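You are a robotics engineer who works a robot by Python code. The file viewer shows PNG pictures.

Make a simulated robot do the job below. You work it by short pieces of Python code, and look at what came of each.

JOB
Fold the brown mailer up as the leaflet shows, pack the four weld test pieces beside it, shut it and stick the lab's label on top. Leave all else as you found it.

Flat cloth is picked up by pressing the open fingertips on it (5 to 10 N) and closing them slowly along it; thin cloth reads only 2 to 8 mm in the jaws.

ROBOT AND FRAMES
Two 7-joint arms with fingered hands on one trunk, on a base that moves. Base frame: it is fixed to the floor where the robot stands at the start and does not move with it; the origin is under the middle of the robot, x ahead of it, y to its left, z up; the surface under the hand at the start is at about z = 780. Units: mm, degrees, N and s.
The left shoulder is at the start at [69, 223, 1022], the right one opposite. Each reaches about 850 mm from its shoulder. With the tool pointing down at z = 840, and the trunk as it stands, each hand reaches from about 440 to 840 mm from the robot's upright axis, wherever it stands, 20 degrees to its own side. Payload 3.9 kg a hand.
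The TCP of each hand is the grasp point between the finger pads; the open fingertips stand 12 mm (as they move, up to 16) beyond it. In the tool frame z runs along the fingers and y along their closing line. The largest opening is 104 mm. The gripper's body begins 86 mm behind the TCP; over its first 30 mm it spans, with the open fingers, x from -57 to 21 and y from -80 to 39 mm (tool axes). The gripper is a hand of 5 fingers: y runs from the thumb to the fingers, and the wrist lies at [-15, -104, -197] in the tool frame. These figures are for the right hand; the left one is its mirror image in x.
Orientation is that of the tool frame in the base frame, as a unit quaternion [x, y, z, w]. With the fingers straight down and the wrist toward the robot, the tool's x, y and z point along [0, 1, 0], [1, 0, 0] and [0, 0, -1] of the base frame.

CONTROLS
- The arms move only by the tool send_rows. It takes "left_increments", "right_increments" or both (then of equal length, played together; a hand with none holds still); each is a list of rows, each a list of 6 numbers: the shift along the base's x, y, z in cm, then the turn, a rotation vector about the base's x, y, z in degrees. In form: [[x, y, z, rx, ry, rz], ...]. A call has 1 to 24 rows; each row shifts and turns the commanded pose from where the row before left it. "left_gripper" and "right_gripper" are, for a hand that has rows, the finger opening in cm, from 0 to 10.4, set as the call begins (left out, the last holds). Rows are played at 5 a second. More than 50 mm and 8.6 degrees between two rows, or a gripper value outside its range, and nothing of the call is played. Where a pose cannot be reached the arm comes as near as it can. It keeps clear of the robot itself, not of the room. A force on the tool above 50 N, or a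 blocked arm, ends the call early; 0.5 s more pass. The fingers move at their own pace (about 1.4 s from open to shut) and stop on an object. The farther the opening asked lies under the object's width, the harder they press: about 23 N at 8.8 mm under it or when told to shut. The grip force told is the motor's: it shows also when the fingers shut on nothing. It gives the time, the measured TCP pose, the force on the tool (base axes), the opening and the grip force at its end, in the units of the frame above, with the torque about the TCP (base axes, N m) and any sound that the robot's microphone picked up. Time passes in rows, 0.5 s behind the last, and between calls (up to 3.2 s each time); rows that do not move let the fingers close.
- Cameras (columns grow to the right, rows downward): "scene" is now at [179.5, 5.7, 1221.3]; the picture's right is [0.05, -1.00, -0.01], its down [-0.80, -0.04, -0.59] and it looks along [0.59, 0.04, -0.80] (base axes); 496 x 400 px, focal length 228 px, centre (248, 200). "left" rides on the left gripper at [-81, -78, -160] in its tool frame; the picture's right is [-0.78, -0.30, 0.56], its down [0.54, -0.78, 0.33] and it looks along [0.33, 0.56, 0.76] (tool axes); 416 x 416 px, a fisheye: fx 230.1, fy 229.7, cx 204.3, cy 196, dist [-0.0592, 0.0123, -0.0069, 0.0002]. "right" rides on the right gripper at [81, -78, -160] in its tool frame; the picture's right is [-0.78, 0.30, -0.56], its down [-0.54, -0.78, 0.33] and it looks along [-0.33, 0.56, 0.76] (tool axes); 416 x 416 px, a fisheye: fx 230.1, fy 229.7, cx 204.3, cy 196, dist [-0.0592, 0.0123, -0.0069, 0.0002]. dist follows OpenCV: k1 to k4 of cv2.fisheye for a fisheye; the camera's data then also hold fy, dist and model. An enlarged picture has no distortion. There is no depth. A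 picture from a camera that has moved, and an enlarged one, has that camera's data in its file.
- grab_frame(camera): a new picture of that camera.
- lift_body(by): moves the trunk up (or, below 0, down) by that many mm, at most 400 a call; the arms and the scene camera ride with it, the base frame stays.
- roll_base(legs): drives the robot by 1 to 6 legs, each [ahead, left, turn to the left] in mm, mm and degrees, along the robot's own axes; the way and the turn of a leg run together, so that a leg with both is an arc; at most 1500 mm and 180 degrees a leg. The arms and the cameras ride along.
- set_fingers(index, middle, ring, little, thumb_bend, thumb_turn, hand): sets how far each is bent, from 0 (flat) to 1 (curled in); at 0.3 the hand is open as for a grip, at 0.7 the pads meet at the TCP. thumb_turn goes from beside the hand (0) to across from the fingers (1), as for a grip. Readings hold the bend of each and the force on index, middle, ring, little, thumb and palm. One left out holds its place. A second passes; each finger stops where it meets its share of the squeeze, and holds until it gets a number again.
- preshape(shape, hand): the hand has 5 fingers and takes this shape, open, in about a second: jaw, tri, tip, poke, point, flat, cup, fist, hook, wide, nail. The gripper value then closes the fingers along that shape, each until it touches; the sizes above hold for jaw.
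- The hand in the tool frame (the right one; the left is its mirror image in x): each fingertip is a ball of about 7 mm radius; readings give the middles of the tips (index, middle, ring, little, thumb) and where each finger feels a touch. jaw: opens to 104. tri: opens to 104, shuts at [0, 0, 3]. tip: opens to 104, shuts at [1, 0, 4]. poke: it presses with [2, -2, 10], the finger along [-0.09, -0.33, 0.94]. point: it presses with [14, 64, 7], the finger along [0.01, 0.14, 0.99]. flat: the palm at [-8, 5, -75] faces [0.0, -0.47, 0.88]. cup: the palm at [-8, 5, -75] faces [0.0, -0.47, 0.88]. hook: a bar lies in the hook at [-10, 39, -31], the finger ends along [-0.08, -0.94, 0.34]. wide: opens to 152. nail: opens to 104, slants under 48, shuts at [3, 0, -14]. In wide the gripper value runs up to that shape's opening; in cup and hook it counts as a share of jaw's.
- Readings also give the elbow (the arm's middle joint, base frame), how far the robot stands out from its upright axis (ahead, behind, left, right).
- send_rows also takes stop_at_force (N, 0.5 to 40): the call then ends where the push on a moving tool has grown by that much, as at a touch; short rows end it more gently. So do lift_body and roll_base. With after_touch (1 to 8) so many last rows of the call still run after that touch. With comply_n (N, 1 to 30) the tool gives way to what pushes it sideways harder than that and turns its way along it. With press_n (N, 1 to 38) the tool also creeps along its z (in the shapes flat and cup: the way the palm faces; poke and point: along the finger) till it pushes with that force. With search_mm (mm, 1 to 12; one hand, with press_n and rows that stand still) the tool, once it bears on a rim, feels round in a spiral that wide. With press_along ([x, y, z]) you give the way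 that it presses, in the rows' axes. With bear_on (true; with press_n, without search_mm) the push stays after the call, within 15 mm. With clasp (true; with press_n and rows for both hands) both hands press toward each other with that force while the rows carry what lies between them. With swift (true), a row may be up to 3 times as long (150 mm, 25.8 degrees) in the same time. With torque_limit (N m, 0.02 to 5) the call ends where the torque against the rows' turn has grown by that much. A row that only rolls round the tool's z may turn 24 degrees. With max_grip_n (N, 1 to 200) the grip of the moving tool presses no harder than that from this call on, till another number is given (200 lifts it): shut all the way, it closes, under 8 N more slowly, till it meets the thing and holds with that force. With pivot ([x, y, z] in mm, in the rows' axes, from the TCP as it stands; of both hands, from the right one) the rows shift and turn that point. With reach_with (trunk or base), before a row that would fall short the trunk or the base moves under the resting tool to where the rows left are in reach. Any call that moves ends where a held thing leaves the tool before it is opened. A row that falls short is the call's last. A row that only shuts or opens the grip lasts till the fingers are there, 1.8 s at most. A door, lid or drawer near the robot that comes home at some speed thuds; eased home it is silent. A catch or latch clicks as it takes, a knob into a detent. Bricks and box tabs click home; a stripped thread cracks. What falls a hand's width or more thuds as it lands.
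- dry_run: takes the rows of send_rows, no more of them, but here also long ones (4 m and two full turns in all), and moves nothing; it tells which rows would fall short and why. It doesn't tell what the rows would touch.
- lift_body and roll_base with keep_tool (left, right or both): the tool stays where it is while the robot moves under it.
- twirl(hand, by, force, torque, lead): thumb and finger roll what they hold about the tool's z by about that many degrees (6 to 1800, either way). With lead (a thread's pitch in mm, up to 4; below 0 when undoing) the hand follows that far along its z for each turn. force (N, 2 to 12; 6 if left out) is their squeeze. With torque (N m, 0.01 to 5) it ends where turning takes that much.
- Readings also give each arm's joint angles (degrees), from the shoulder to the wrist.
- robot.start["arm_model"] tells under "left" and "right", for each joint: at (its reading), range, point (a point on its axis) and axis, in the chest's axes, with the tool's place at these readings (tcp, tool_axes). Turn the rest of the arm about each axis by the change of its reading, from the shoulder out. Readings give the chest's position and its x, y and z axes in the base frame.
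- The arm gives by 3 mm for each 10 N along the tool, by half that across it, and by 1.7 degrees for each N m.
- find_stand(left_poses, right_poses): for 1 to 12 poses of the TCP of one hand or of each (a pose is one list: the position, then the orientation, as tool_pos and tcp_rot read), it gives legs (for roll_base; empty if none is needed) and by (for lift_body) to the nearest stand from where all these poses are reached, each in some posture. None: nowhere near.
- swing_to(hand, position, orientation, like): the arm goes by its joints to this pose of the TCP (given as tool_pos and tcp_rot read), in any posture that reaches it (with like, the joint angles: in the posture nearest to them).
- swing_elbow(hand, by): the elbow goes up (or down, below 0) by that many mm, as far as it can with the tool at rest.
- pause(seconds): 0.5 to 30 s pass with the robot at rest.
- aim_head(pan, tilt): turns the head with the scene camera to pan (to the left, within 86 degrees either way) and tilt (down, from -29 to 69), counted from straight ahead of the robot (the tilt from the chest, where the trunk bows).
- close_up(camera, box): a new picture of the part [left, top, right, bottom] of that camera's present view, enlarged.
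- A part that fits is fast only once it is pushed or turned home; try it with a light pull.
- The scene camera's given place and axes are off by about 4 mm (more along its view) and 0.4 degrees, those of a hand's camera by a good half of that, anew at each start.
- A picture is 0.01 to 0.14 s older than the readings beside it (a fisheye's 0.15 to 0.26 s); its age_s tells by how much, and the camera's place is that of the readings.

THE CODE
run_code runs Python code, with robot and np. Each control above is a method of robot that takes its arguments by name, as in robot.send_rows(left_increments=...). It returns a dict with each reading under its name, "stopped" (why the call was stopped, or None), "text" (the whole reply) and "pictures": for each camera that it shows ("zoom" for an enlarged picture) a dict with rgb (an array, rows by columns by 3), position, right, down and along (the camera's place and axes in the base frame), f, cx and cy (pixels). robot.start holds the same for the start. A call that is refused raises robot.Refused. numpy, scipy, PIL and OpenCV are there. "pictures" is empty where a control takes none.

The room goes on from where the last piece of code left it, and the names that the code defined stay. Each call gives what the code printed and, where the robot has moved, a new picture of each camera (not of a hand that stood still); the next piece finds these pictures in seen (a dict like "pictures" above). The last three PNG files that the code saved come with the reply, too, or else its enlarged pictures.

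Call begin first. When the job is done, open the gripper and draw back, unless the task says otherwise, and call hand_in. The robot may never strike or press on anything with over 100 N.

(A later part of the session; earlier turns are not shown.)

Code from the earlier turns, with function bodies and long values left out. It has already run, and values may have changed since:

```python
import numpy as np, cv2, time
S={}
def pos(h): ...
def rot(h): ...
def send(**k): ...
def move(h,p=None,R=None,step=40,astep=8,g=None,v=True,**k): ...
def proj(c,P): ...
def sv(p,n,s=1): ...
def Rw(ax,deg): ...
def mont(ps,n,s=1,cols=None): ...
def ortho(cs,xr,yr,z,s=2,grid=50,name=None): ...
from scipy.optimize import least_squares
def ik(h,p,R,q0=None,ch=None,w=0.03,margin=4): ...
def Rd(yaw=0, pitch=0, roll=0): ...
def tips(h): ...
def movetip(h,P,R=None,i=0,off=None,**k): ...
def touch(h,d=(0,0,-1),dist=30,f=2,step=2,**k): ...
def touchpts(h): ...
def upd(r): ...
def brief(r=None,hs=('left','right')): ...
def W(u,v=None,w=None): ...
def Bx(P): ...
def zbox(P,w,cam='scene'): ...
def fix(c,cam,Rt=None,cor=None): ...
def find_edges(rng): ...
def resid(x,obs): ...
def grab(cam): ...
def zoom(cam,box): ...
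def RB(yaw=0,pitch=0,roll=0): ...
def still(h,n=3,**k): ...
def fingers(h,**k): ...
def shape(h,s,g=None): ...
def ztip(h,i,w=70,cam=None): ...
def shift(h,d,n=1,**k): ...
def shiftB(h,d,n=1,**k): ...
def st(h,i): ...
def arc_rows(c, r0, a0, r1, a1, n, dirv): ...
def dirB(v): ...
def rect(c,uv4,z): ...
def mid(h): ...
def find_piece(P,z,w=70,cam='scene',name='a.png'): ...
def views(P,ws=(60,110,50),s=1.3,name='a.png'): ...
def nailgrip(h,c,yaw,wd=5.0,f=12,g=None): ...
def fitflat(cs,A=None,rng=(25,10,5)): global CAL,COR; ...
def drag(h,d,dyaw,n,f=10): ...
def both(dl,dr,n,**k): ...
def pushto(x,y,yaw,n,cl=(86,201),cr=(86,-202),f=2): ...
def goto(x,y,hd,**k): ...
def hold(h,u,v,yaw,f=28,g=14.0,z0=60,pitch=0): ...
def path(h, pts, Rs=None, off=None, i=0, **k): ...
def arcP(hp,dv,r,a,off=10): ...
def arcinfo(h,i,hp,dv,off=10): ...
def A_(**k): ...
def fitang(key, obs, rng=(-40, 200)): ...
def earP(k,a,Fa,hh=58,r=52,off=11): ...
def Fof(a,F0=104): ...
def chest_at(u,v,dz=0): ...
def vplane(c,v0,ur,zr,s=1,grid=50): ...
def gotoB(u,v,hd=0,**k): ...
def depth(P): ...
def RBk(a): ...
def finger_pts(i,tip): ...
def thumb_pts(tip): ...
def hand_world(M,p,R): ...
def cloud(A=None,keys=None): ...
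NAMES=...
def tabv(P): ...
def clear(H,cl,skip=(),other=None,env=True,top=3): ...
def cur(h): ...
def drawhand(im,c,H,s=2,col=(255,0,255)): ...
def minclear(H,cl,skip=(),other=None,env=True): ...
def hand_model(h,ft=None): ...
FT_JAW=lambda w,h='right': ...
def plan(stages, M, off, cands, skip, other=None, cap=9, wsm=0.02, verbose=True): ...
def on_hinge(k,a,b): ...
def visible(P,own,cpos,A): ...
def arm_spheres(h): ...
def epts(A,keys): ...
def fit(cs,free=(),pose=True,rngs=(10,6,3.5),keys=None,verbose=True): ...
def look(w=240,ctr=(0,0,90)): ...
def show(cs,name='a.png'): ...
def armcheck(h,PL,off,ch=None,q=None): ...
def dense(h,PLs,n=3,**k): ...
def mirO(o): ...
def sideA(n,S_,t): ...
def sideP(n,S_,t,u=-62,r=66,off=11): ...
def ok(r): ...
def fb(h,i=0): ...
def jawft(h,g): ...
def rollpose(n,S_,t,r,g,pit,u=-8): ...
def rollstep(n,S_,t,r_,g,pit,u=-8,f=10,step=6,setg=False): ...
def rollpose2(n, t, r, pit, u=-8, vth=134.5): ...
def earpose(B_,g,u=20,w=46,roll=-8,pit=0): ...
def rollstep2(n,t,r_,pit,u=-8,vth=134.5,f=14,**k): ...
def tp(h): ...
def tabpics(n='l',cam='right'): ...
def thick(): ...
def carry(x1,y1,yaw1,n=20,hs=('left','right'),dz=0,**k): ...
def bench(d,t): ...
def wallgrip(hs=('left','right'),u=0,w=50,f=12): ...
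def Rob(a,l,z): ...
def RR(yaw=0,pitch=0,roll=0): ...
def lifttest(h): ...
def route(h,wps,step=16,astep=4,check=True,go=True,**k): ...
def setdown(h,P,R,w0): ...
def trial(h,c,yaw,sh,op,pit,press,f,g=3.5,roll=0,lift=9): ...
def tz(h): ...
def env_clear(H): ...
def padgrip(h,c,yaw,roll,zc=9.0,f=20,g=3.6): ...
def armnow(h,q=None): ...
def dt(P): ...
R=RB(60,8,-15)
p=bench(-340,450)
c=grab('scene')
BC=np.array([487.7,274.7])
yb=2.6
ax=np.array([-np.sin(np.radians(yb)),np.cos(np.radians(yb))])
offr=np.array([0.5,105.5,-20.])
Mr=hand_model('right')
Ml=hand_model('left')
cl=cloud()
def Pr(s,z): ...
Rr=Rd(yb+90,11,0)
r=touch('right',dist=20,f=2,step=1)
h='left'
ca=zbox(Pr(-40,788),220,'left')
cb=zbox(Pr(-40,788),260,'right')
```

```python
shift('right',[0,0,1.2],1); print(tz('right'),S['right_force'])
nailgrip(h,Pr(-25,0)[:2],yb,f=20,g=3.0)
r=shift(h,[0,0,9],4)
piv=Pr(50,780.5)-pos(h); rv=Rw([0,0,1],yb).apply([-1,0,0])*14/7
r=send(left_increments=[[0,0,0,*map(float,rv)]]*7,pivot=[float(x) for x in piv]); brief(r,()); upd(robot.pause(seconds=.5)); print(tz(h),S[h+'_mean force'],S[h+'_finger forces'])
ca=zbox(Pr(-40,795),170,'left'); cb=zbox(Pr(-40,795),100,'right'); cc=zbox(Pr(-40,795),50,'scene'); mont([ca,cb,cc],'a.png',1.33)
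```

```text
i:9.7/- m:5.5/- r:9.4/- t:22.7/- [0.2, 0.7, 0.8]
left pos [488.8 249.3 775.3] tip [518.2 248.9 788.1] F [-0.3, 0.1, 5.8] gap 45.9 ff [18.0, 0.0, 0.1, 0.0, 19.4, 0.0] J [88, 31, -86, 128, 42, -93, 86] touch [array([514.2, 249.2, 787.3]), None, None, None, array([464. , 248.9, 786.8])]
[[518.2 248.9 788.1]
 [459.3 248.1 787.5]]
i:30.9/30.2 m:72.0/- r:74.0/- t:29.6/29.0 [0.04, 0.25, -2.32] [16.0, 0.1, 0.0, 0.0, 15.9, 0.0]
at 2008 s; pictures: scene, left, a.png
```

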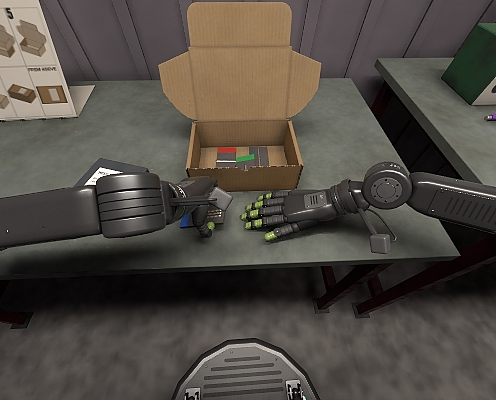

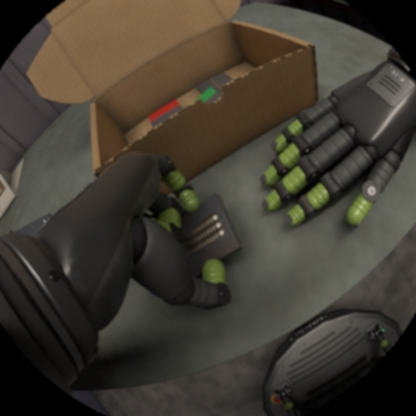

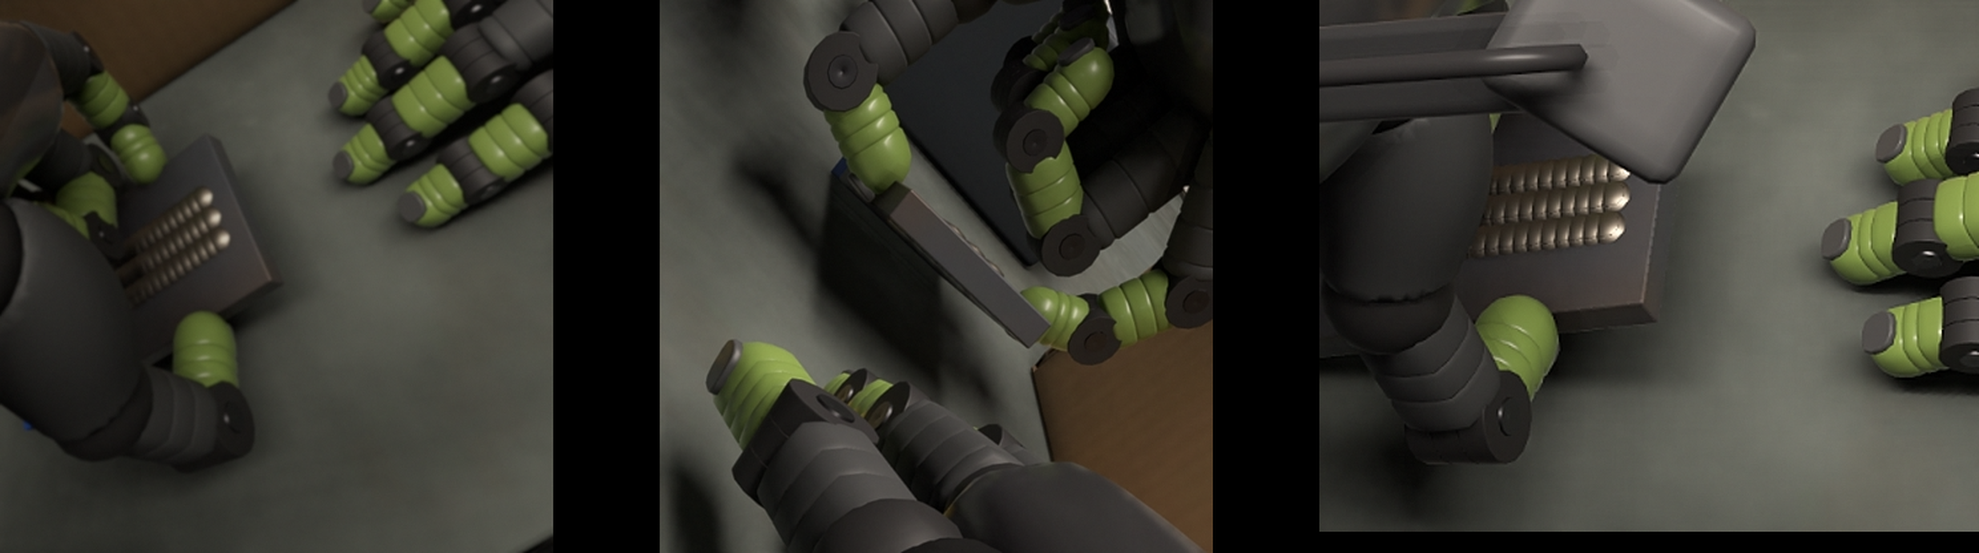

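```python
r=shift('right',np.r_[ax*54,0],9,stop_at_force=3); brief(r,()); print(tz('right'),S['right_force'],S['right_finger forces'])
cb=zbox(Pr(-40,795),90,'right')
for i in range(5):
    piv=Pr(50,780.5)-pos(h); rv=Rw([0,0,1],yb).apply([1,0,0])*1.0
    r=send(left_increments=[[0,0,0,*map(float,rv)],[0.]*6],pivot=[float(x) for x in piv]); print(i,tz(h),S[h+'_force'],S['right_finger forces'])
    if sum(S['right_finger forces'][:3])>0.9: break
ca=zbox(Pr(-40,795),170,'left'); cb2=zbox(Pr(-40,795),90,'right'); mont([cb,ca,cb2],'a.png',1.55)
```

```text
i:11.3/- m:7.1/- r:11.0/- t:24.3/- [1.0, 0.1, 0.9] [0.0, 0.2, 0.0, 0.0, 0.0, 0.0]
0 i:31.3/30.7 m:72.8/- r:75.0/- t:31.0/29.6 [0.2, 0.5, -2.8] [0.0, 0.1, 0.1, 0.0, 0.0, 0.0]
1 i:29.1/27.8 m:70.8/- r:73.2/- t:28.4/27.7 [1.0, 0.3, -2.6] [0.0, 0.0, 0.0, 0.0, 0.1, 0.0]
2 i:28.5/27.3 m:70.7/- r:73.4/- t:28.1/27.4 [0.2, -0.2, -2.2] [0.0, 0.0, 0.1, 0.1, 0.0, 0.0]
3 i:26.4/25.8 m:68.9/- r:72.0/- t:26.1/24.7 [-0.3, 0.3, -1.0] [0.0, 1.5, 0.1, 0.0, 0.0, 0.1]
at 2014 s; pictures: scene, right, left, a.png
```

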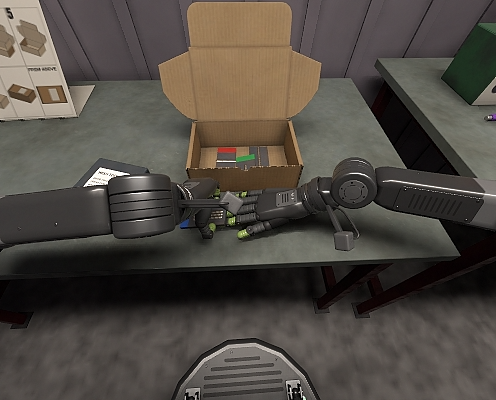

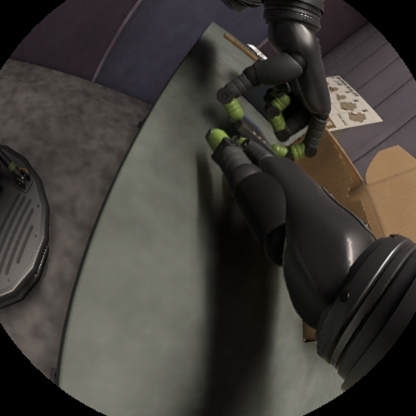

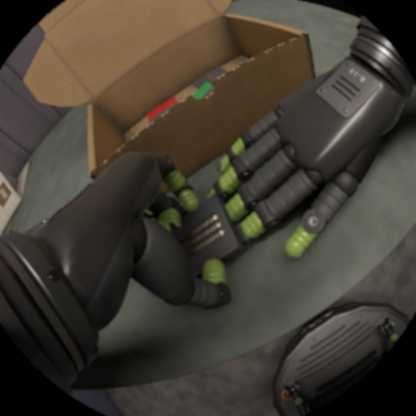

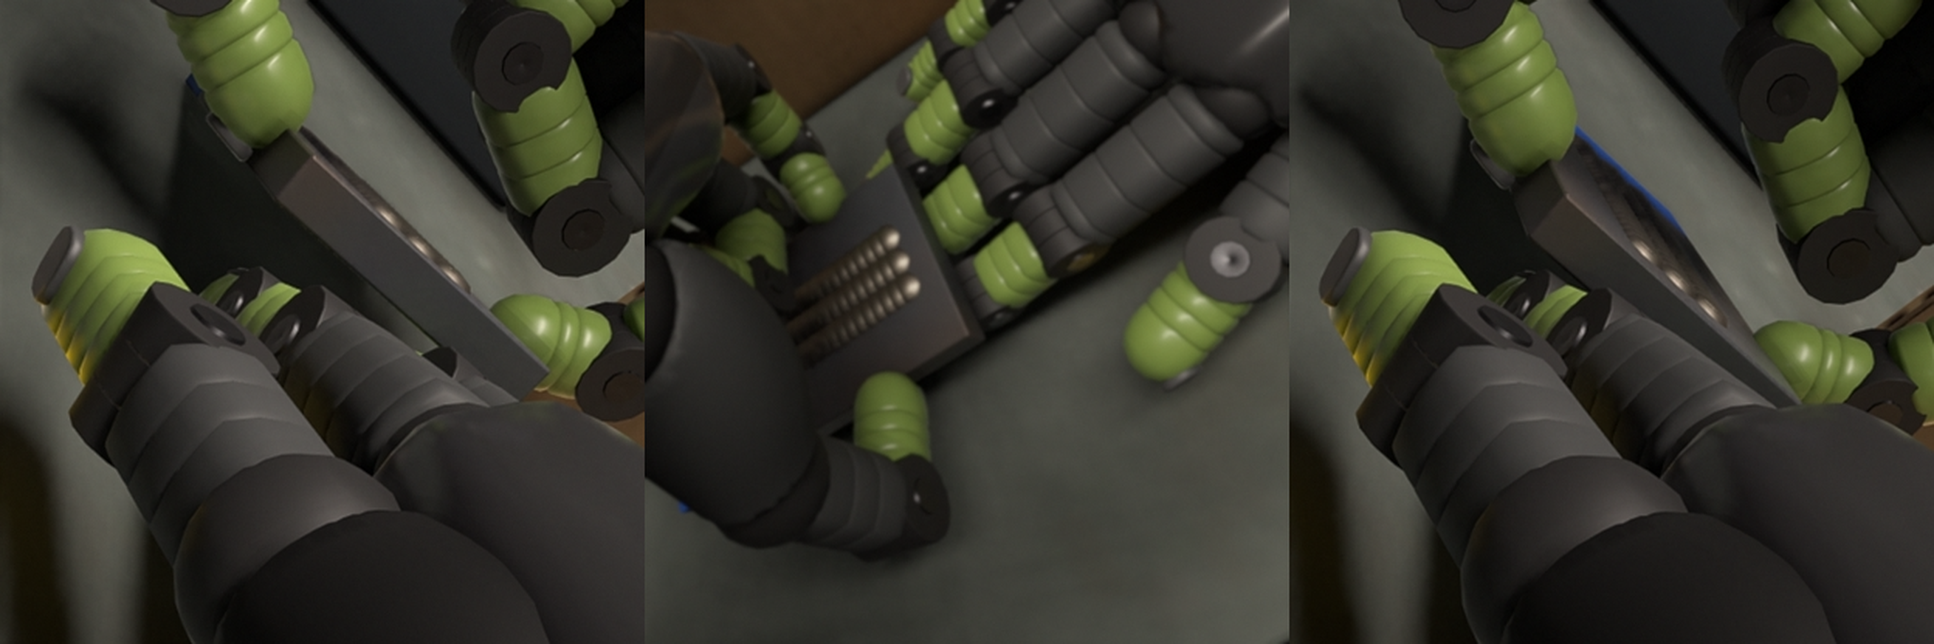

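```python
r=still(h,6,left_gripper=6.4,max_grip_n=200); brief(r,()); print(S[h+'_finger forces'],S['right_finger forces'])
r=shift(h,[0,8,24],5); r=shift(h,[-5,25,45],4); print(S['right_finger forces'],touchpts('right'))
shape(h,'tri',6.4)
ca=zbox(Pr(0,795),170,'left'); cb=zbox(Pr(0,795),70,'right'); cc=zbox(Pr(0,795),60,'scene')
oa=ortho(ca,(415,565),(200,350),798,5,10); ob=ortho(cc,(415,565),(200,350),798,5,10); mont([oa,ob],'a.png'); mont([ca,cb],'b.png',2)
```

```text
[0.0, 0.0, 0.0, 0.0, 0.1, 0.0] [0.0, 2.2, 0.1, 0.0, 0.1, 0.0]
[0.1, 2.5, 0.0, 0.0, 0.0, 0.1] [None, array([500.4, 238. , 804.2]), None, None, None]
at 2022 s; pictures: scene, right, left, a.png, b.png
```

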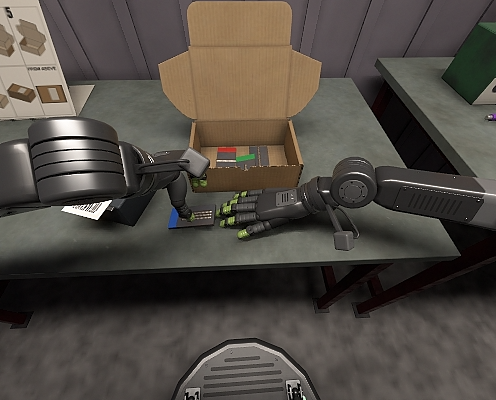

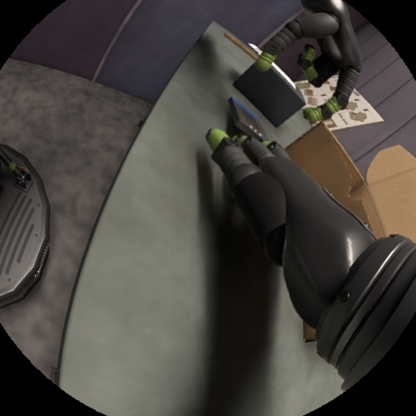

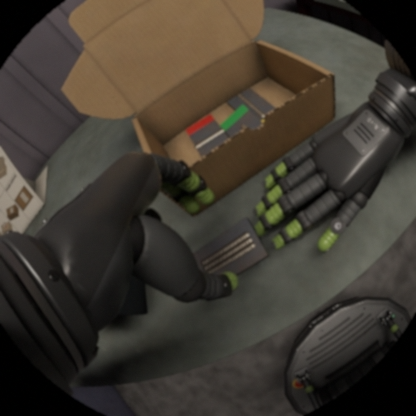

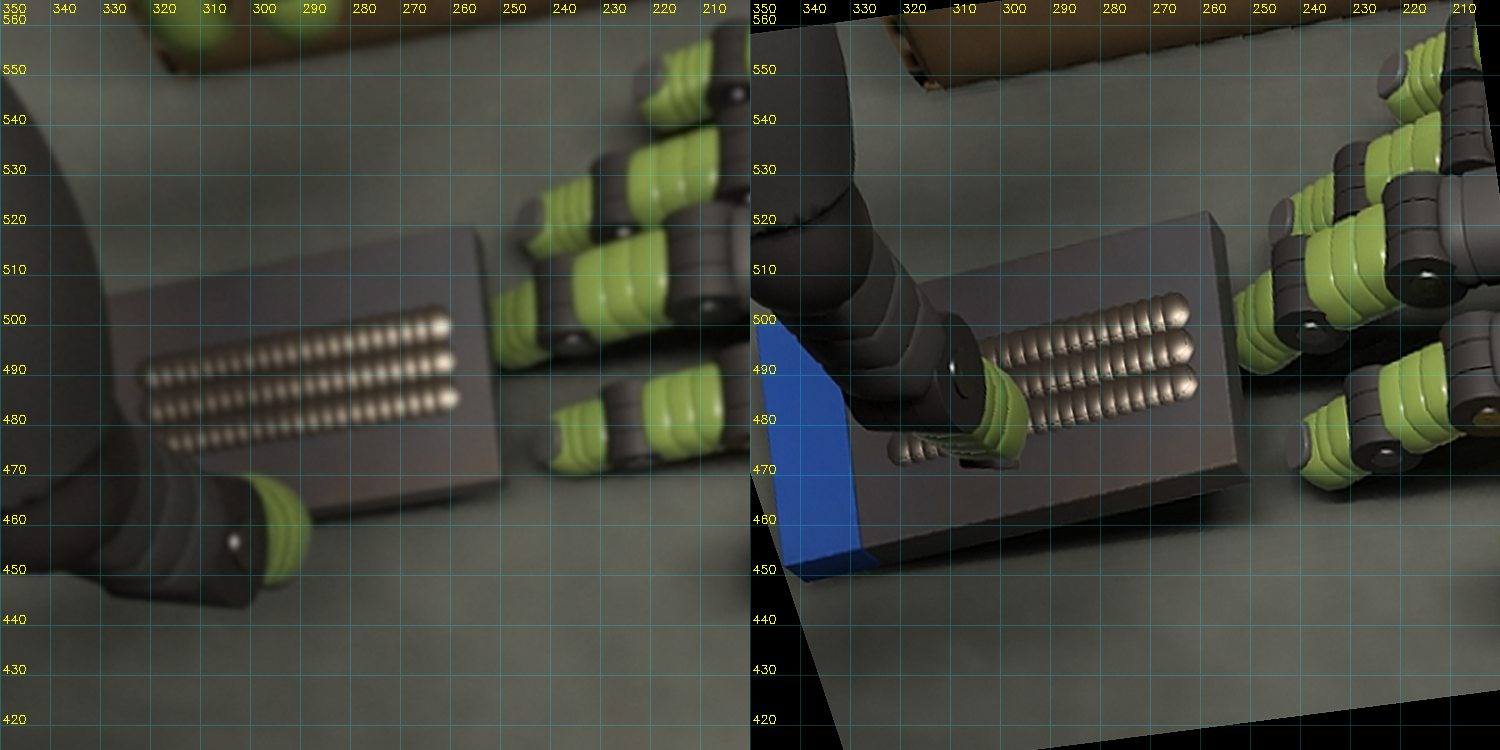

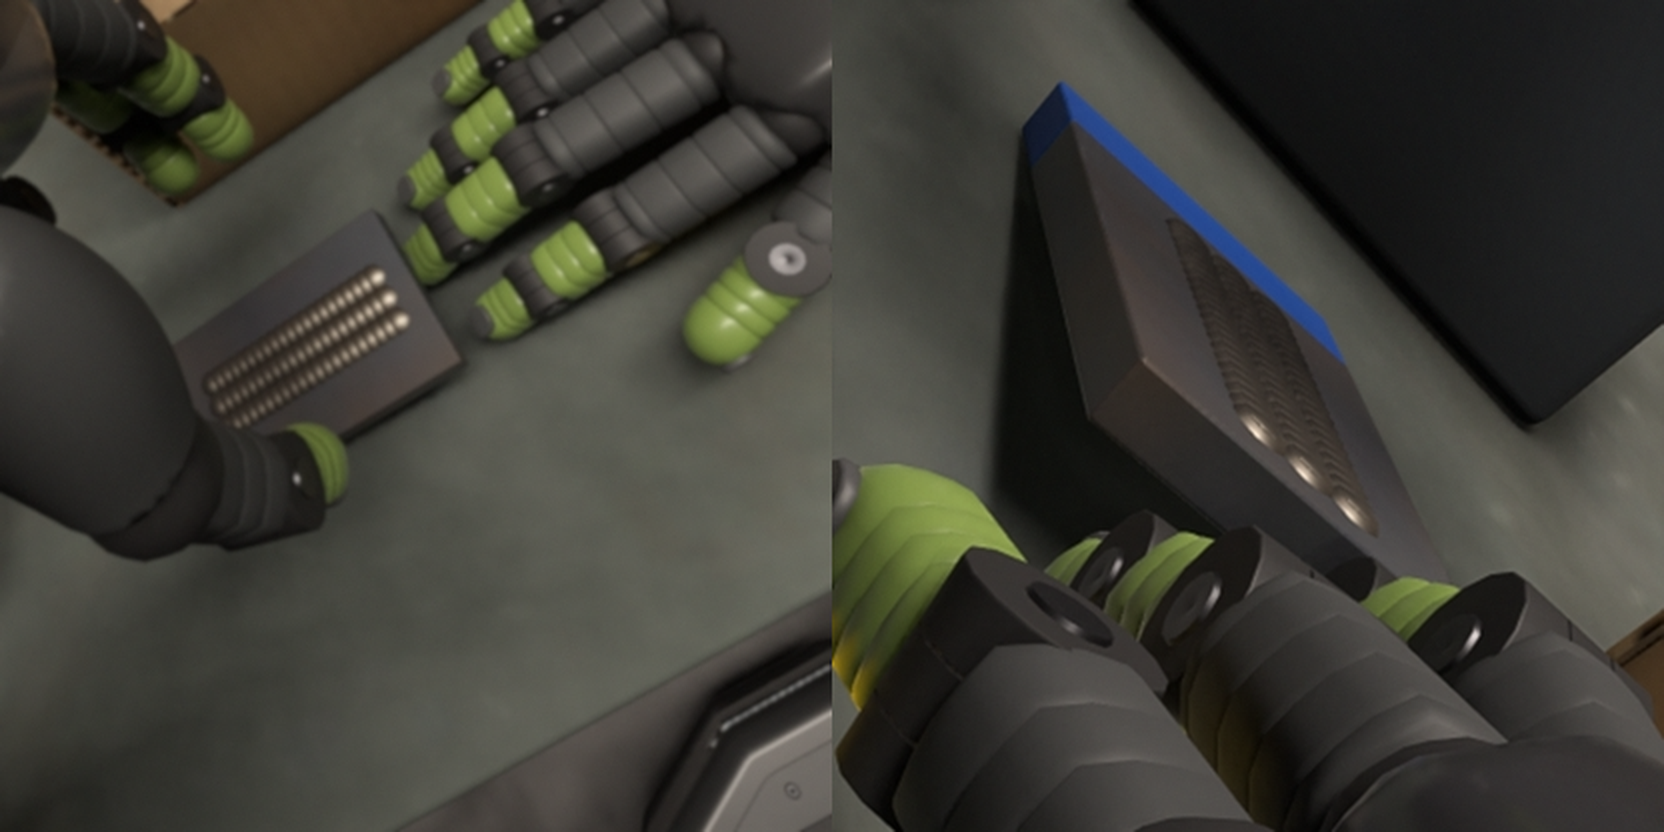

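```python
obs=[(cb,(1145-832)/2,358/2,(25,-50,8)),(cb,(1090-832)/2,415/2,(25,-50,0)),(cb,(1063-832)/2,83/2,(25,50,8)),(cb,(1023-832)/2,130/2,(25,50,0)),
     (ca,372/2,210/2,(-25,-50,8)),(ca,452/2,355/2,(25,-50,8))]
for P,k in (((523,258,798),(-25,-50,8)),((472.5,252.5,798),(25,-50,8)),((452,343.5,798),(25,50,8))):
    u,v=proj(cc,np.array(P,float))[0]; obs.append((cc,u,v,k))
def model(x,k):
    R=Rw([0,0,1],x[2])*Rw([1,0,0],-x[3]); return np.array([x[0],x[1],780.5])+R.apply([-k[0],k[1]-50,k[2]])
def res(x): return np.concatenate([(proj(c,model(x,k))[0]-[u,v])*np.linalg.norm(model(x,k)-c['position'])/c['f'] for c,u,v,k in obs])
s=least_squares(res,[480,345,7,8]); print(s.x.round(1),s.fun.round(1)); xb=s.x; print(model(xb,(0,0,4)),model(xb,(0,0,0)))
print(np.round(S[h+'_fingertips'],1))
```

```text
[483.  349.3   5.8  10.7] [-0.7 -0.5 -1.   0.2 -0.5 -0.3 -0.7  0.3 -1.6 -1.8  0.8  1.1  0.4 -0.5
  0.  -0.3 -0.  -1.1]
[487.88401968 301.15664769 793.70251421] [487.95938482 300.41873512 789.7718902 ]
[[ -9.2  39.2   4.7]
 [  7.6  40.2   3.6]
 [ 25.   -7.3 -55. ]
 [ 35.3  -8.5 -61.8]
 [  0.3 -39.5   3.7]]
at 2022 s; pictures: none, as the robot has not moved
```

```python
r=still(h,4,left_gripper=6.0)
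Ml=hand_model('left'); Rl=Rd(5.8,1.5,-10.7)
for z_ in (840,810,790.5): print(clear(hand_world(Ml,np.array([487.9,301.2,z_])-Rl.apply([0,0,3.4]),Rl),cloud(),other=cur('right'),top=5))
```

```text
[('m2-Sl', 11.9), ('m1-Sl', 13.5), ('m3-Sl', 15.5), ('i2-F', 23.0), ('i3-F', 24.2)]
[('m1-Sl', 8.8), ('m2-Sl', 9.8), ('m3-Sl', 15.5), ('i1-F', 20.5), ('t3-table', 21.0)]
[('t3-table', 1.5), ('m1-Sl', 8.9), ('m2-Sl', 9.9), ('m3-Sl', 15.5), ('i1-F', 20.3)]
at 2024 s; pictures: scene, left
```

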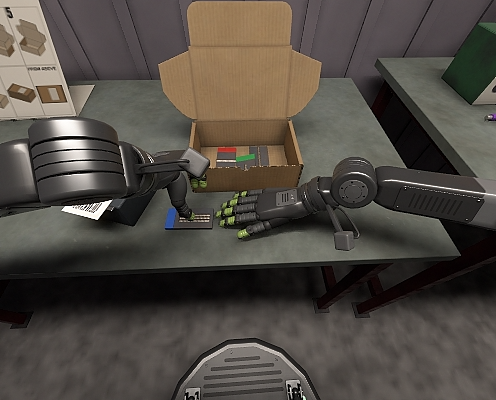

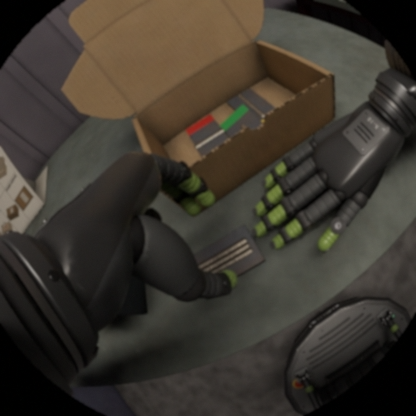

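```python
print(S['right_finger forces'])
ca=zbox(Pr(20,795),170,'left'); cb=zbox(Pr(20,795),70,'right'); cc=zbox(Pr(20,795),60,'scene')
ob=ortho(cc,(415,565),(220,370),788.5,5,10,'a.png'); mont([ca,cb],'b.png',2)
```

```text
[0.1, 0.0, 0.0, 0.0, 0.0, 0.0]
at 2024 s; pictures: a.png, b.png
```

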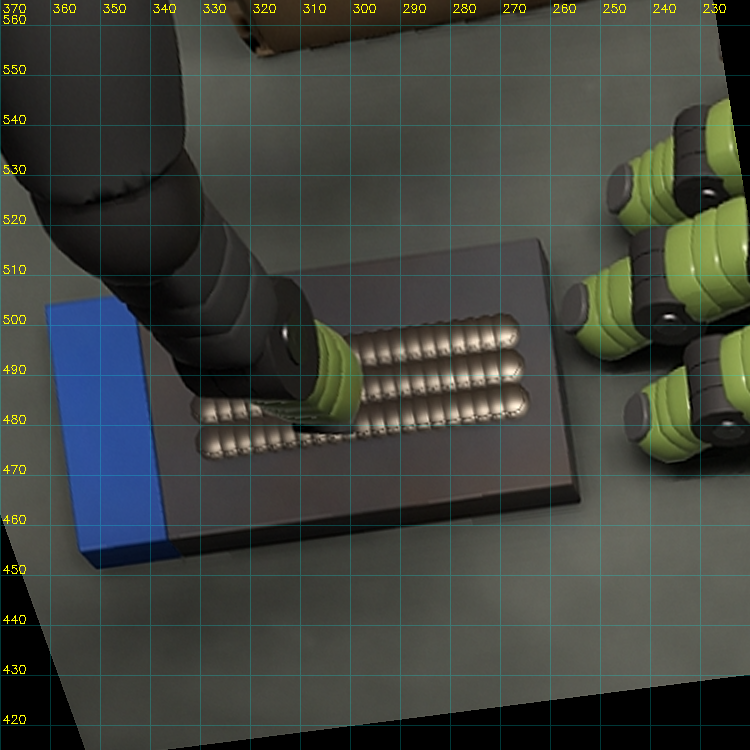

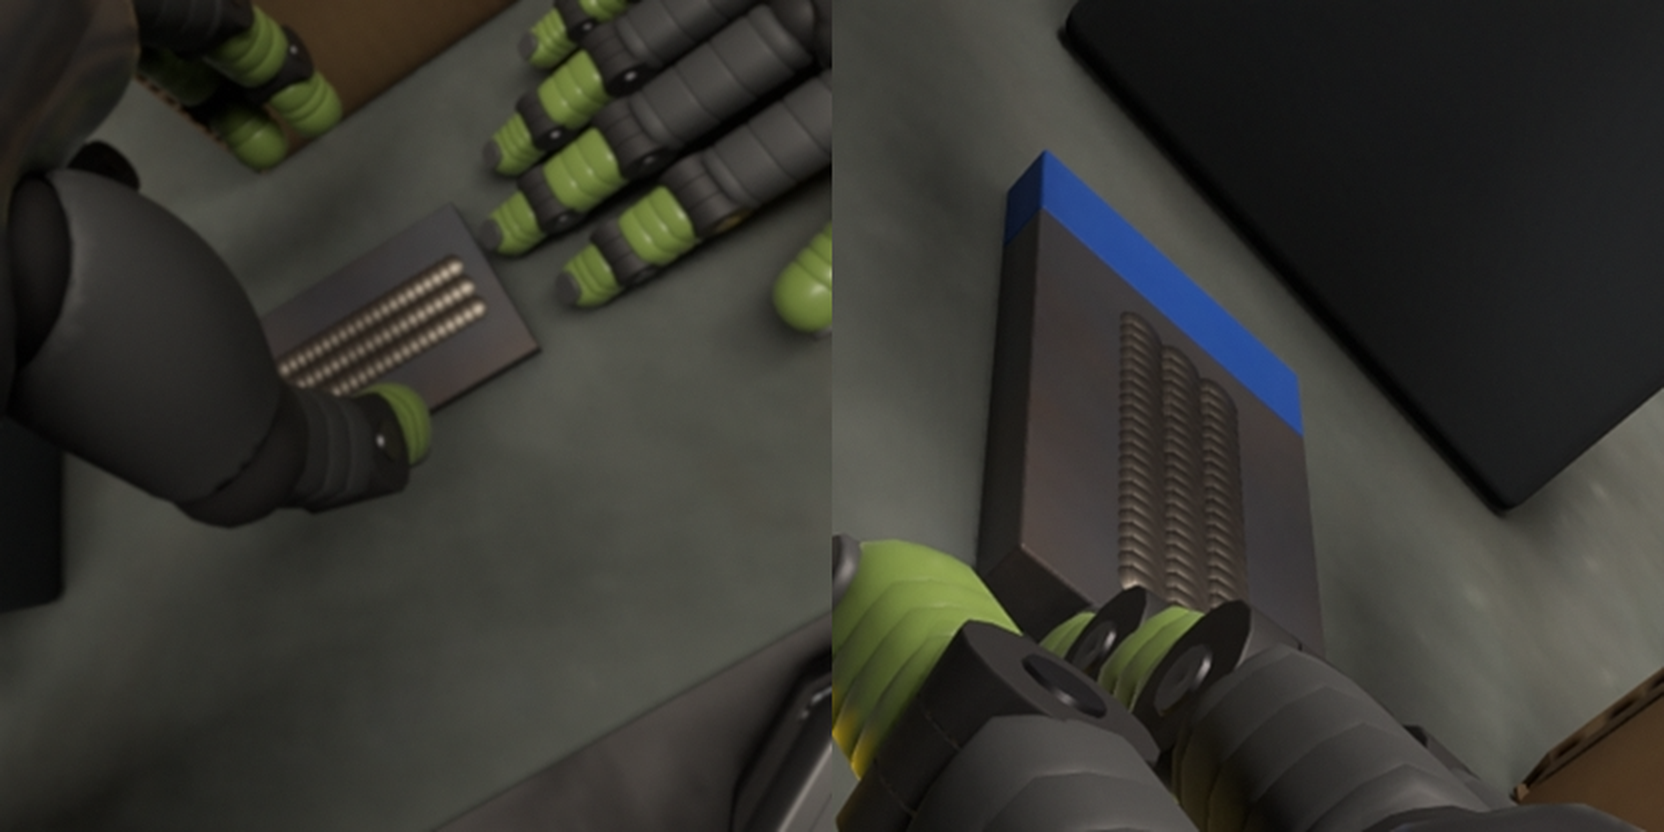

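```python
BC=np.array([482.,272.]); yb=5.0; ax=np.array([-np.sin(np.radians(yb)),np.cos(np.radians(yb))])
Mr=hand_model('right')
for pit in (18,22,25,28):
    Rr=Rd(yb+90,pit,0); Hr=hand_world(Mr,Pr(-28,788)-Rr.apply(offr),Rr); d={}
    for x in Hr: d[NAMES[int(x[4])]]=min(d.get(NAMES[int(x[4])],999),round(float(x[2]-x[3]-780.5),1))
    print(pit,sorted(d.items(),key=lambda x:x[1])[:12]); q,e=ik('right',Pr(-28,788)-Rr.apply(offr),Rr); print(e); armnow('right',q)
```

```text
18 [('m3', 1.3), ('r3', 2.4), ('i3', 2.5), ('l3', 5.7), ('t3', 9.2), ('m2', 11.4), ('t2', 14.2), ('i2', 14.8), ('r2', 14.8), ('t1', 19.3), ('l2', 19.5), ('m1', 23.0)]
0.0
right [ 82.  53. -89. 114. 107. -33. -43.] [ 416. -287.  943.] {'table': 66, 'neigh': 18, 'disp': 373}
22 [('m3', 1.4), ('i3', 1.6), ('r3', 1.8), ('l3', 3.4), ('t3', 5.3), ('t2', 8.8), ('m2', 10.5), ('t1', 11.9), ('i2', 13.4), ('r2', 13.5), ('l2', 16.9), ('m1', 20.3)]
0.0
right [ 76.  53. -85. 113. 111. -32. -50.] [ 407. -290.  926.] {'table': 47, 'neigh': 2, 'disp': 378}
25 [('i3', 1.0), ('r3', 1.3), ('m3', 1.4), ('l3', 1.7), ('t3', 2.4), ('t2', 4.8), ('t1', 6.3), ('m2', 9.8), ('flange', 10.3), ('i2', 12.3), ('r2', 12.5), ('l2', 14.8)]
0.0
right [ 72.  53. -82. 112. 115. -31. -56.] [ 400. -291.  912.] {'table': 34, 'neigh': -9, 'disp': 382}
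28 [('t3', -0.5), ('l3', -0.1), ('flange', -0.1), ('i3', 0.4), ('t1', 0.6), ('t2', 0.8), ('r3', 0.9), ('m3', 1.5), ('wrist', 8.9), ('m2', 9.0), ('palm', 9.1), ('l1', 11.1)]
0.0
right [ 67.  53. -78. 110. 118. -31. -62.] [ 393. -291.  896.] {'table': 20, 'neigh': -17, 'disp': 385}
at 2024 s; pictures: none, as the robot has not moved
```

```python
ok(movetip(h,[480,320,880],Rd(0),off=np.array([0,0,3.4]),v=False,step=15)); shape(h,'nail',5.7)
Rr=Rd(yb+90,21,0); offr=np.array([-9.,105.5,-20.])
shift('right',[0,-20,12],3)
ok(movetip('right',Pr(-85,825),Rr,off=offr,v=False,step=12,astep=2.5,stop_at_force=4)); armnow('right')
r=upd(robot.swing_elbow(hand='right',by=35)); brief(r,()); armnow('right')
ok(movetip('right',Pr(-82,798),Rr,off=offr,v=False,step=8,stop_at_force=3))
r=touch('right',dist=16,f=2,step=1); print(tz('right'),S['right_finger forces']); shift('right',[0,0,3],2); print(tz('right'),S['right_force']); armnow('right')
a7=np.array([-np.sin(np.radians(7.7)),np.cos(np.radians(7.7))]); g=np.array([486,308.3])-25*a7
ok(movetip(h,[g[0],g[1],850],Rd(7.7),off=mid(h),v=False,step=15))
ca=zbox([486,308,788],170,'left'); oa=ortho(ca,(415,565),(220,370),788.5,5,10,'a.png')
print(clear(hand_world(hand_model(h),np.r_[g,788]-Rd(7.7).apply(mid(h)),Rd(7.7)),cloud(),other=cur('right'),top=5))
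```

```text
right [ 81.  65. -85. 118. 121. -37. -57.] [ 371. -336.  963.] {'table': 89, 'neigh': 39, 'disp': 442}
right [  95.   64. -102.  118.  131.  -32.  -64.] [ 381. -333.  996.] {'table': 88, 'neigh': 65, 'disp': 442}
i:6.0/-0.1 m:7.4/-0.5 r:7.3/- t:12.5/- [0.6, 0.8, 0.1, 0.0, 0.0, 0.1]
i:8.0/- m:7.0/- r:8.7/- t:14.2/- [0.7, -0.5, -0.1]
right [  89.   62. -102.  115.  130.  -29.  -68.] [ 387. -325.  976.] {'table': 53, 'neigh': 46, 'disp': 433}
[('t3-table', -0.4), ('i1-F', 9.5), ('i2-F', 10.5), ('i3-F', 19.0), ('palm-disp', 70.2)]
at 2039 s; pictures: scene, right, left, a.png
```

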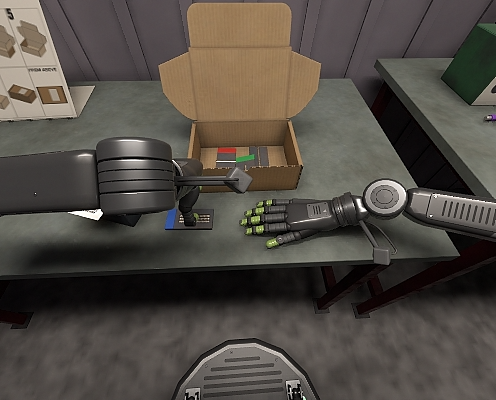

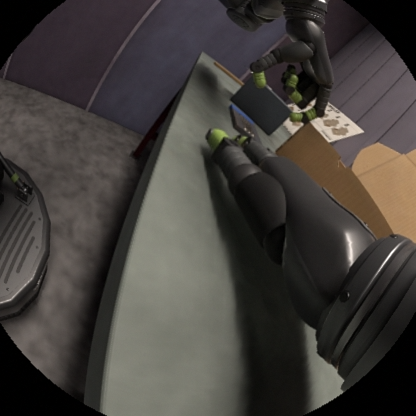

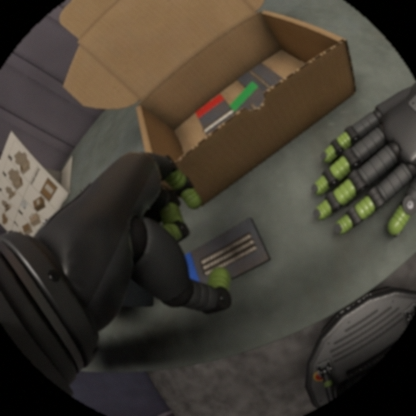

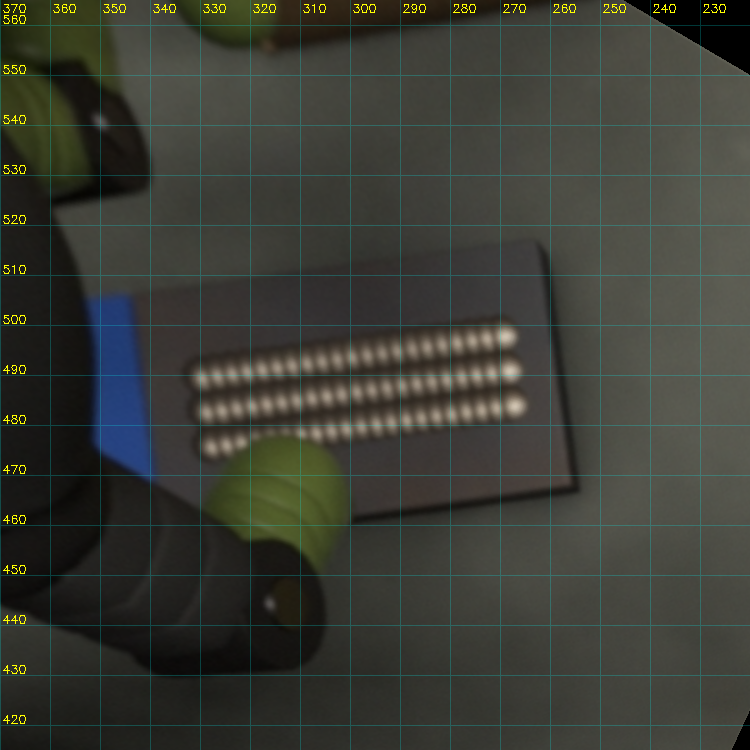

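```python
nailgrip(h,g+[0,0.3],7.7,f=20,g=3.0)
r=shift(h,[0,0,9],4); z=(pos(h)+rot(h).apply(mid(h)))[2]
route(h,[(Pr(-25,z),Rd(yb))],check=False,step=8,astep=1)
piv=Pr(50,780.5)-pos(h); rv=Rw([0,0,1],yb).apply([-1,0,0])*14/7
r=send(left_increments=[[0,0,0,*map(float,rv)]]*7,pivot=[float(x) for x in piv]); brief(r,()); print(tz(h),S[h+'_force'],S[h+'_finger forces'])
assert S[h+'_finger forces'][4]>8
r=shift('right',np.r_[ax*60,0],10,stop_at_force=3); brief(r,()); print(tz('right'),S['right_force'],S['right_finger forces'])
for i in range(7):
    piv=Pr(50,780.5)-pos(h); rv=Rw([0,0,1],yb).apply([1,0,0])*1.0
    r=send(left_increments=[[0,0,0,*map(float,rv)],[0.]*6],pivot=[float(x) for x in piv]); print(i,tz(h),S[h+'_force'],S['right_finger forces'])
    if sum(S['right_finger forces'][:3])>0.9: break
r=still(h,5,left_gripper=6.0,max_grip_n=200); brief(r,()); print(S[h+'_finger forces'],S['right_finger forces'],touchpts('right'))
ca=zbox(Pr(-10,795),190,'left'); cb=zbox(Pr(-20,795),90,'right'); cc=zbox(Pr(0,795),60,'scene'); mont([ca,cb],'a.png',2); sv(cc,'b.png',2)
```

```text
left pos [490.  284.8 776. ] tip [519.4 288.3 788.2] F [-1.3, 1.5, 4.6] gap 45.3 ff [18.4, 0.0, 0.1, 0.0, 19.0, 0.0] J [88, 35, -86, 130, 42, -94, 88] touch [array([515.4, 287.2, 786.8]), None, None, None, array([464.7, 282.9, 786.7])]
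[[519.4 288.3 788.2]
 [459.3 280.9 789.1]]
[15.8, 0.0, 0.0, 0.0, 15.8, 0.0] 50.7 [0.5, -0.5, -0.2]
i:30.4/29.9 m:72.6/- r:76.6/- t:30.8/30.6 [0.2, 1.0, -2.1] [15.9, 0.1, 0.0, 0.0, 15.6, 0.0]
i:6.4/- m:6.0/- r:7.0/- t:12.8/- [-0.2, 0.0, -1.0] [0.0, 0.2, 0.0, 0.1, 0.1, 0.0]
0 i:29.8/29.5 m:72.3/- r:76.4/- t:30.4/29.6 [-0.3, 0.2, -2.8] [0.1, 0.1, 0.0, 0.0, 0.0, 0.0]
1 i:28.3/28.6 m:71.1/- r:75.7/- t:28.5/28.7 [0.6, -0.5, -2.5] [0.0, 0.0, 0.1, 0.0, 0.0, 0.0]
2 i:28.2/27.6 m:71.3/- r:76.2/- t:28.3/27.9 [-0.5, 0.5, -1.5] [0.1, 1.1, 0.0, 0.0, 0.0, 0.1]
[0.0, 0.1, 0.0, 0.0, 0.0, 0.0] [0.0, 1.5, 0.0, 0.0, 0.1, 0.1] [None, array([487.1, 225.4, 807.9]), None, None, None]
at 2062 s; pictures: scene, right, left, a.png, b.png
```

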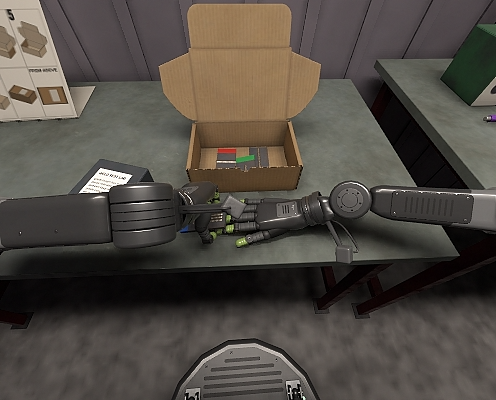

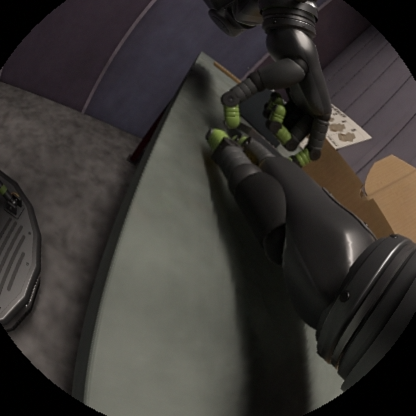

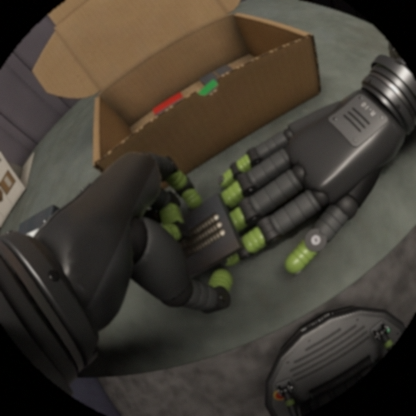

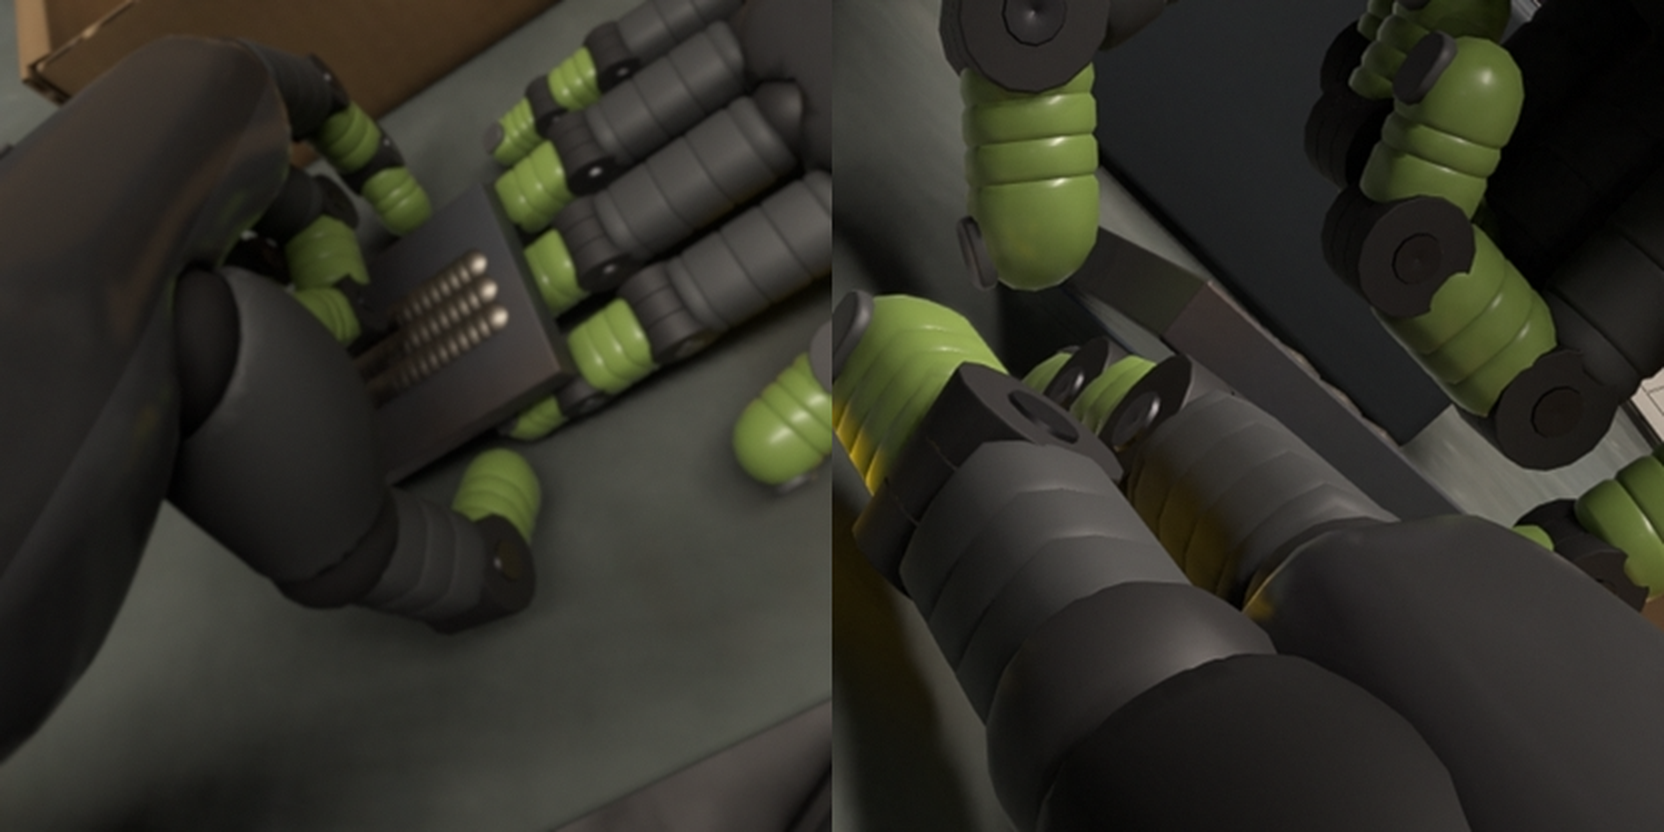

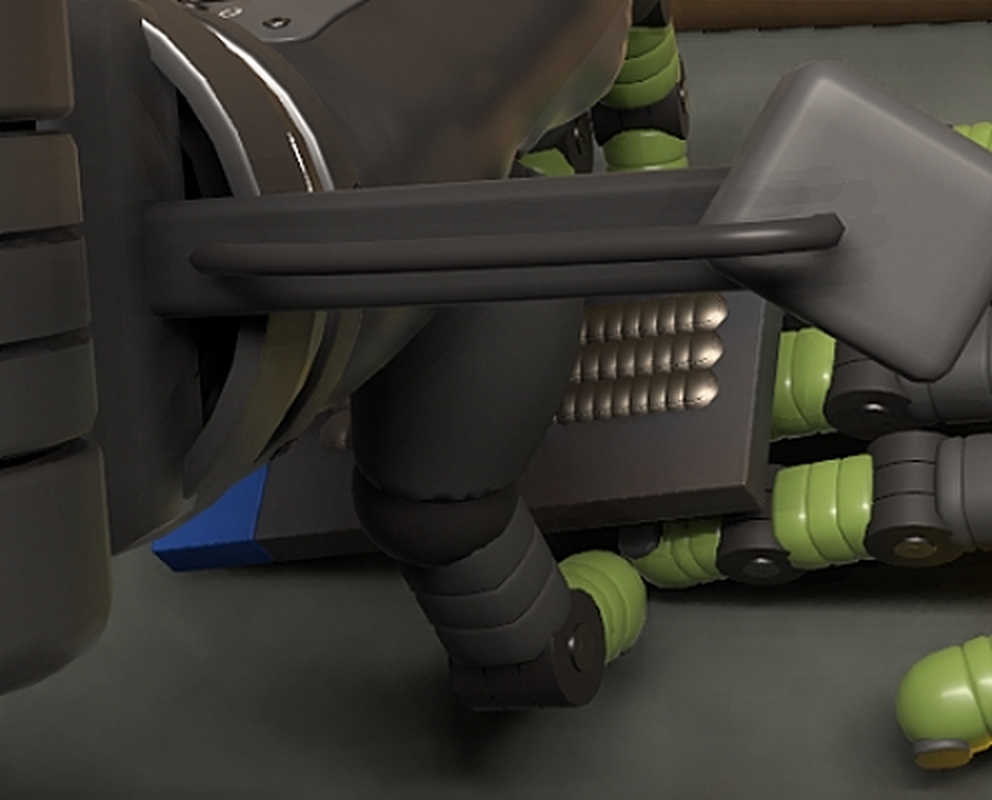

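```python
obs=[(cb,(1209-832)/2,280/2,(25,-50,8)),(cb,(1168-832)/2,332/2,(25,-50,0)),(ca,560/2,372/2,(25,-50,8)),(ca,482/2,184/2,(-25,-50,8)),
     (cc,742/2,487/2,(25,-50,8)),(cc,760/2,510/2,(25,-50,0)),(cc,151/2,546/2,(25,50,8)),(cc,173/2,571/2,(25,50,0))]
s=least_squares(res,[480,325,5,13]); print(s.x.round(1),s.fun.round(1)); xb=s.x; print(model(xb,(0,0,4)),model(xb,(0,0,0)))
print(tips(h)[[0,4]].round(1), np.round(S[h+'_fingertips'],1), rot(h).as_euler('ZXY',degrees=True))
Rp=Rw([0,0,1],xb[2])*Rw([1,0,0],-xb[3]); print(Rp.inv().apply(tips(h)[[0,4]]-model(xb,(0,0,4))).round(1))
```

```text
[477.6 322.    4.8  16.2] [-0.7 -1.1 -1.9 -0.   0.3 -0.9 -0.5 -2.5  0.1 -0.3  0.2  0.1 -0.8  0.2
 -0.2 -0. ]
[481.49753674 275.26388117 798.31235592] [481.59032909 274.15000386 794.47169622]
[[520.6 253.7 801.2]
 [445.6 247.  802.6]] [[ -0.1  37.5  -5. ]
 [  8.4  -4.4 -47.2]
 [ 25.3  -6.6 -56.5]
 [ 35.8  -7.9 -61.7]
 [ -0.4 -37.7  -6.7]] [-84.92655516   0.24558038 169.02000094]
[[ 37.1 -24.6  -4.2]
 [-38.1 -25.3  -2.9]]
at 2062 s; pictures: none, as the robot has not moved
```

```python
Rl=Rd(4.8,0,-16); offl=np.array([-.2,0,-9.5]); Pc=model(xb,(0,0,4))
print(clear(hand_world(hand_model(h),Pc-Rl.apply(offl),Rl),cloud(),other=cur('right'),top=5))
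ok(movetip(h,Pc,Rl,off=offl,v=False,step=6,astep=1.5,stop_at_force=3)); print(Rp.inv().apply(tips(h)[[0,4]]-Pc).round(1),S['right_finger forces'])
cc=zbox(Pr(0,795),60,'scene'); ca=zbox(Pr(-10,795),190,'left')
pp=proj(cc,np.array([model(xb,k) for k in ((25,-50,8),(25,50,8))]))*2; print(pp); sv(cc,'b.png',2); sv(ca,'a.png',2)
```

```text
[('i3-table', 6.5), ('i1-F', 19.4), ('i3-o_r3', 19.9), ('i2-F', 20.4), ('palm-disp', 61.8)]
[[ 38.7   2.   -4.4]
 [-36.5   2.   -2.6]] [0.1, 1.5, 0.1, 0.0, 0.0, 0.1]
[[742.03872076 484.68941872]
 [145.65259481 547.18321952]]
at 2063 s; pictures: scene, left, b.png, a.png
```

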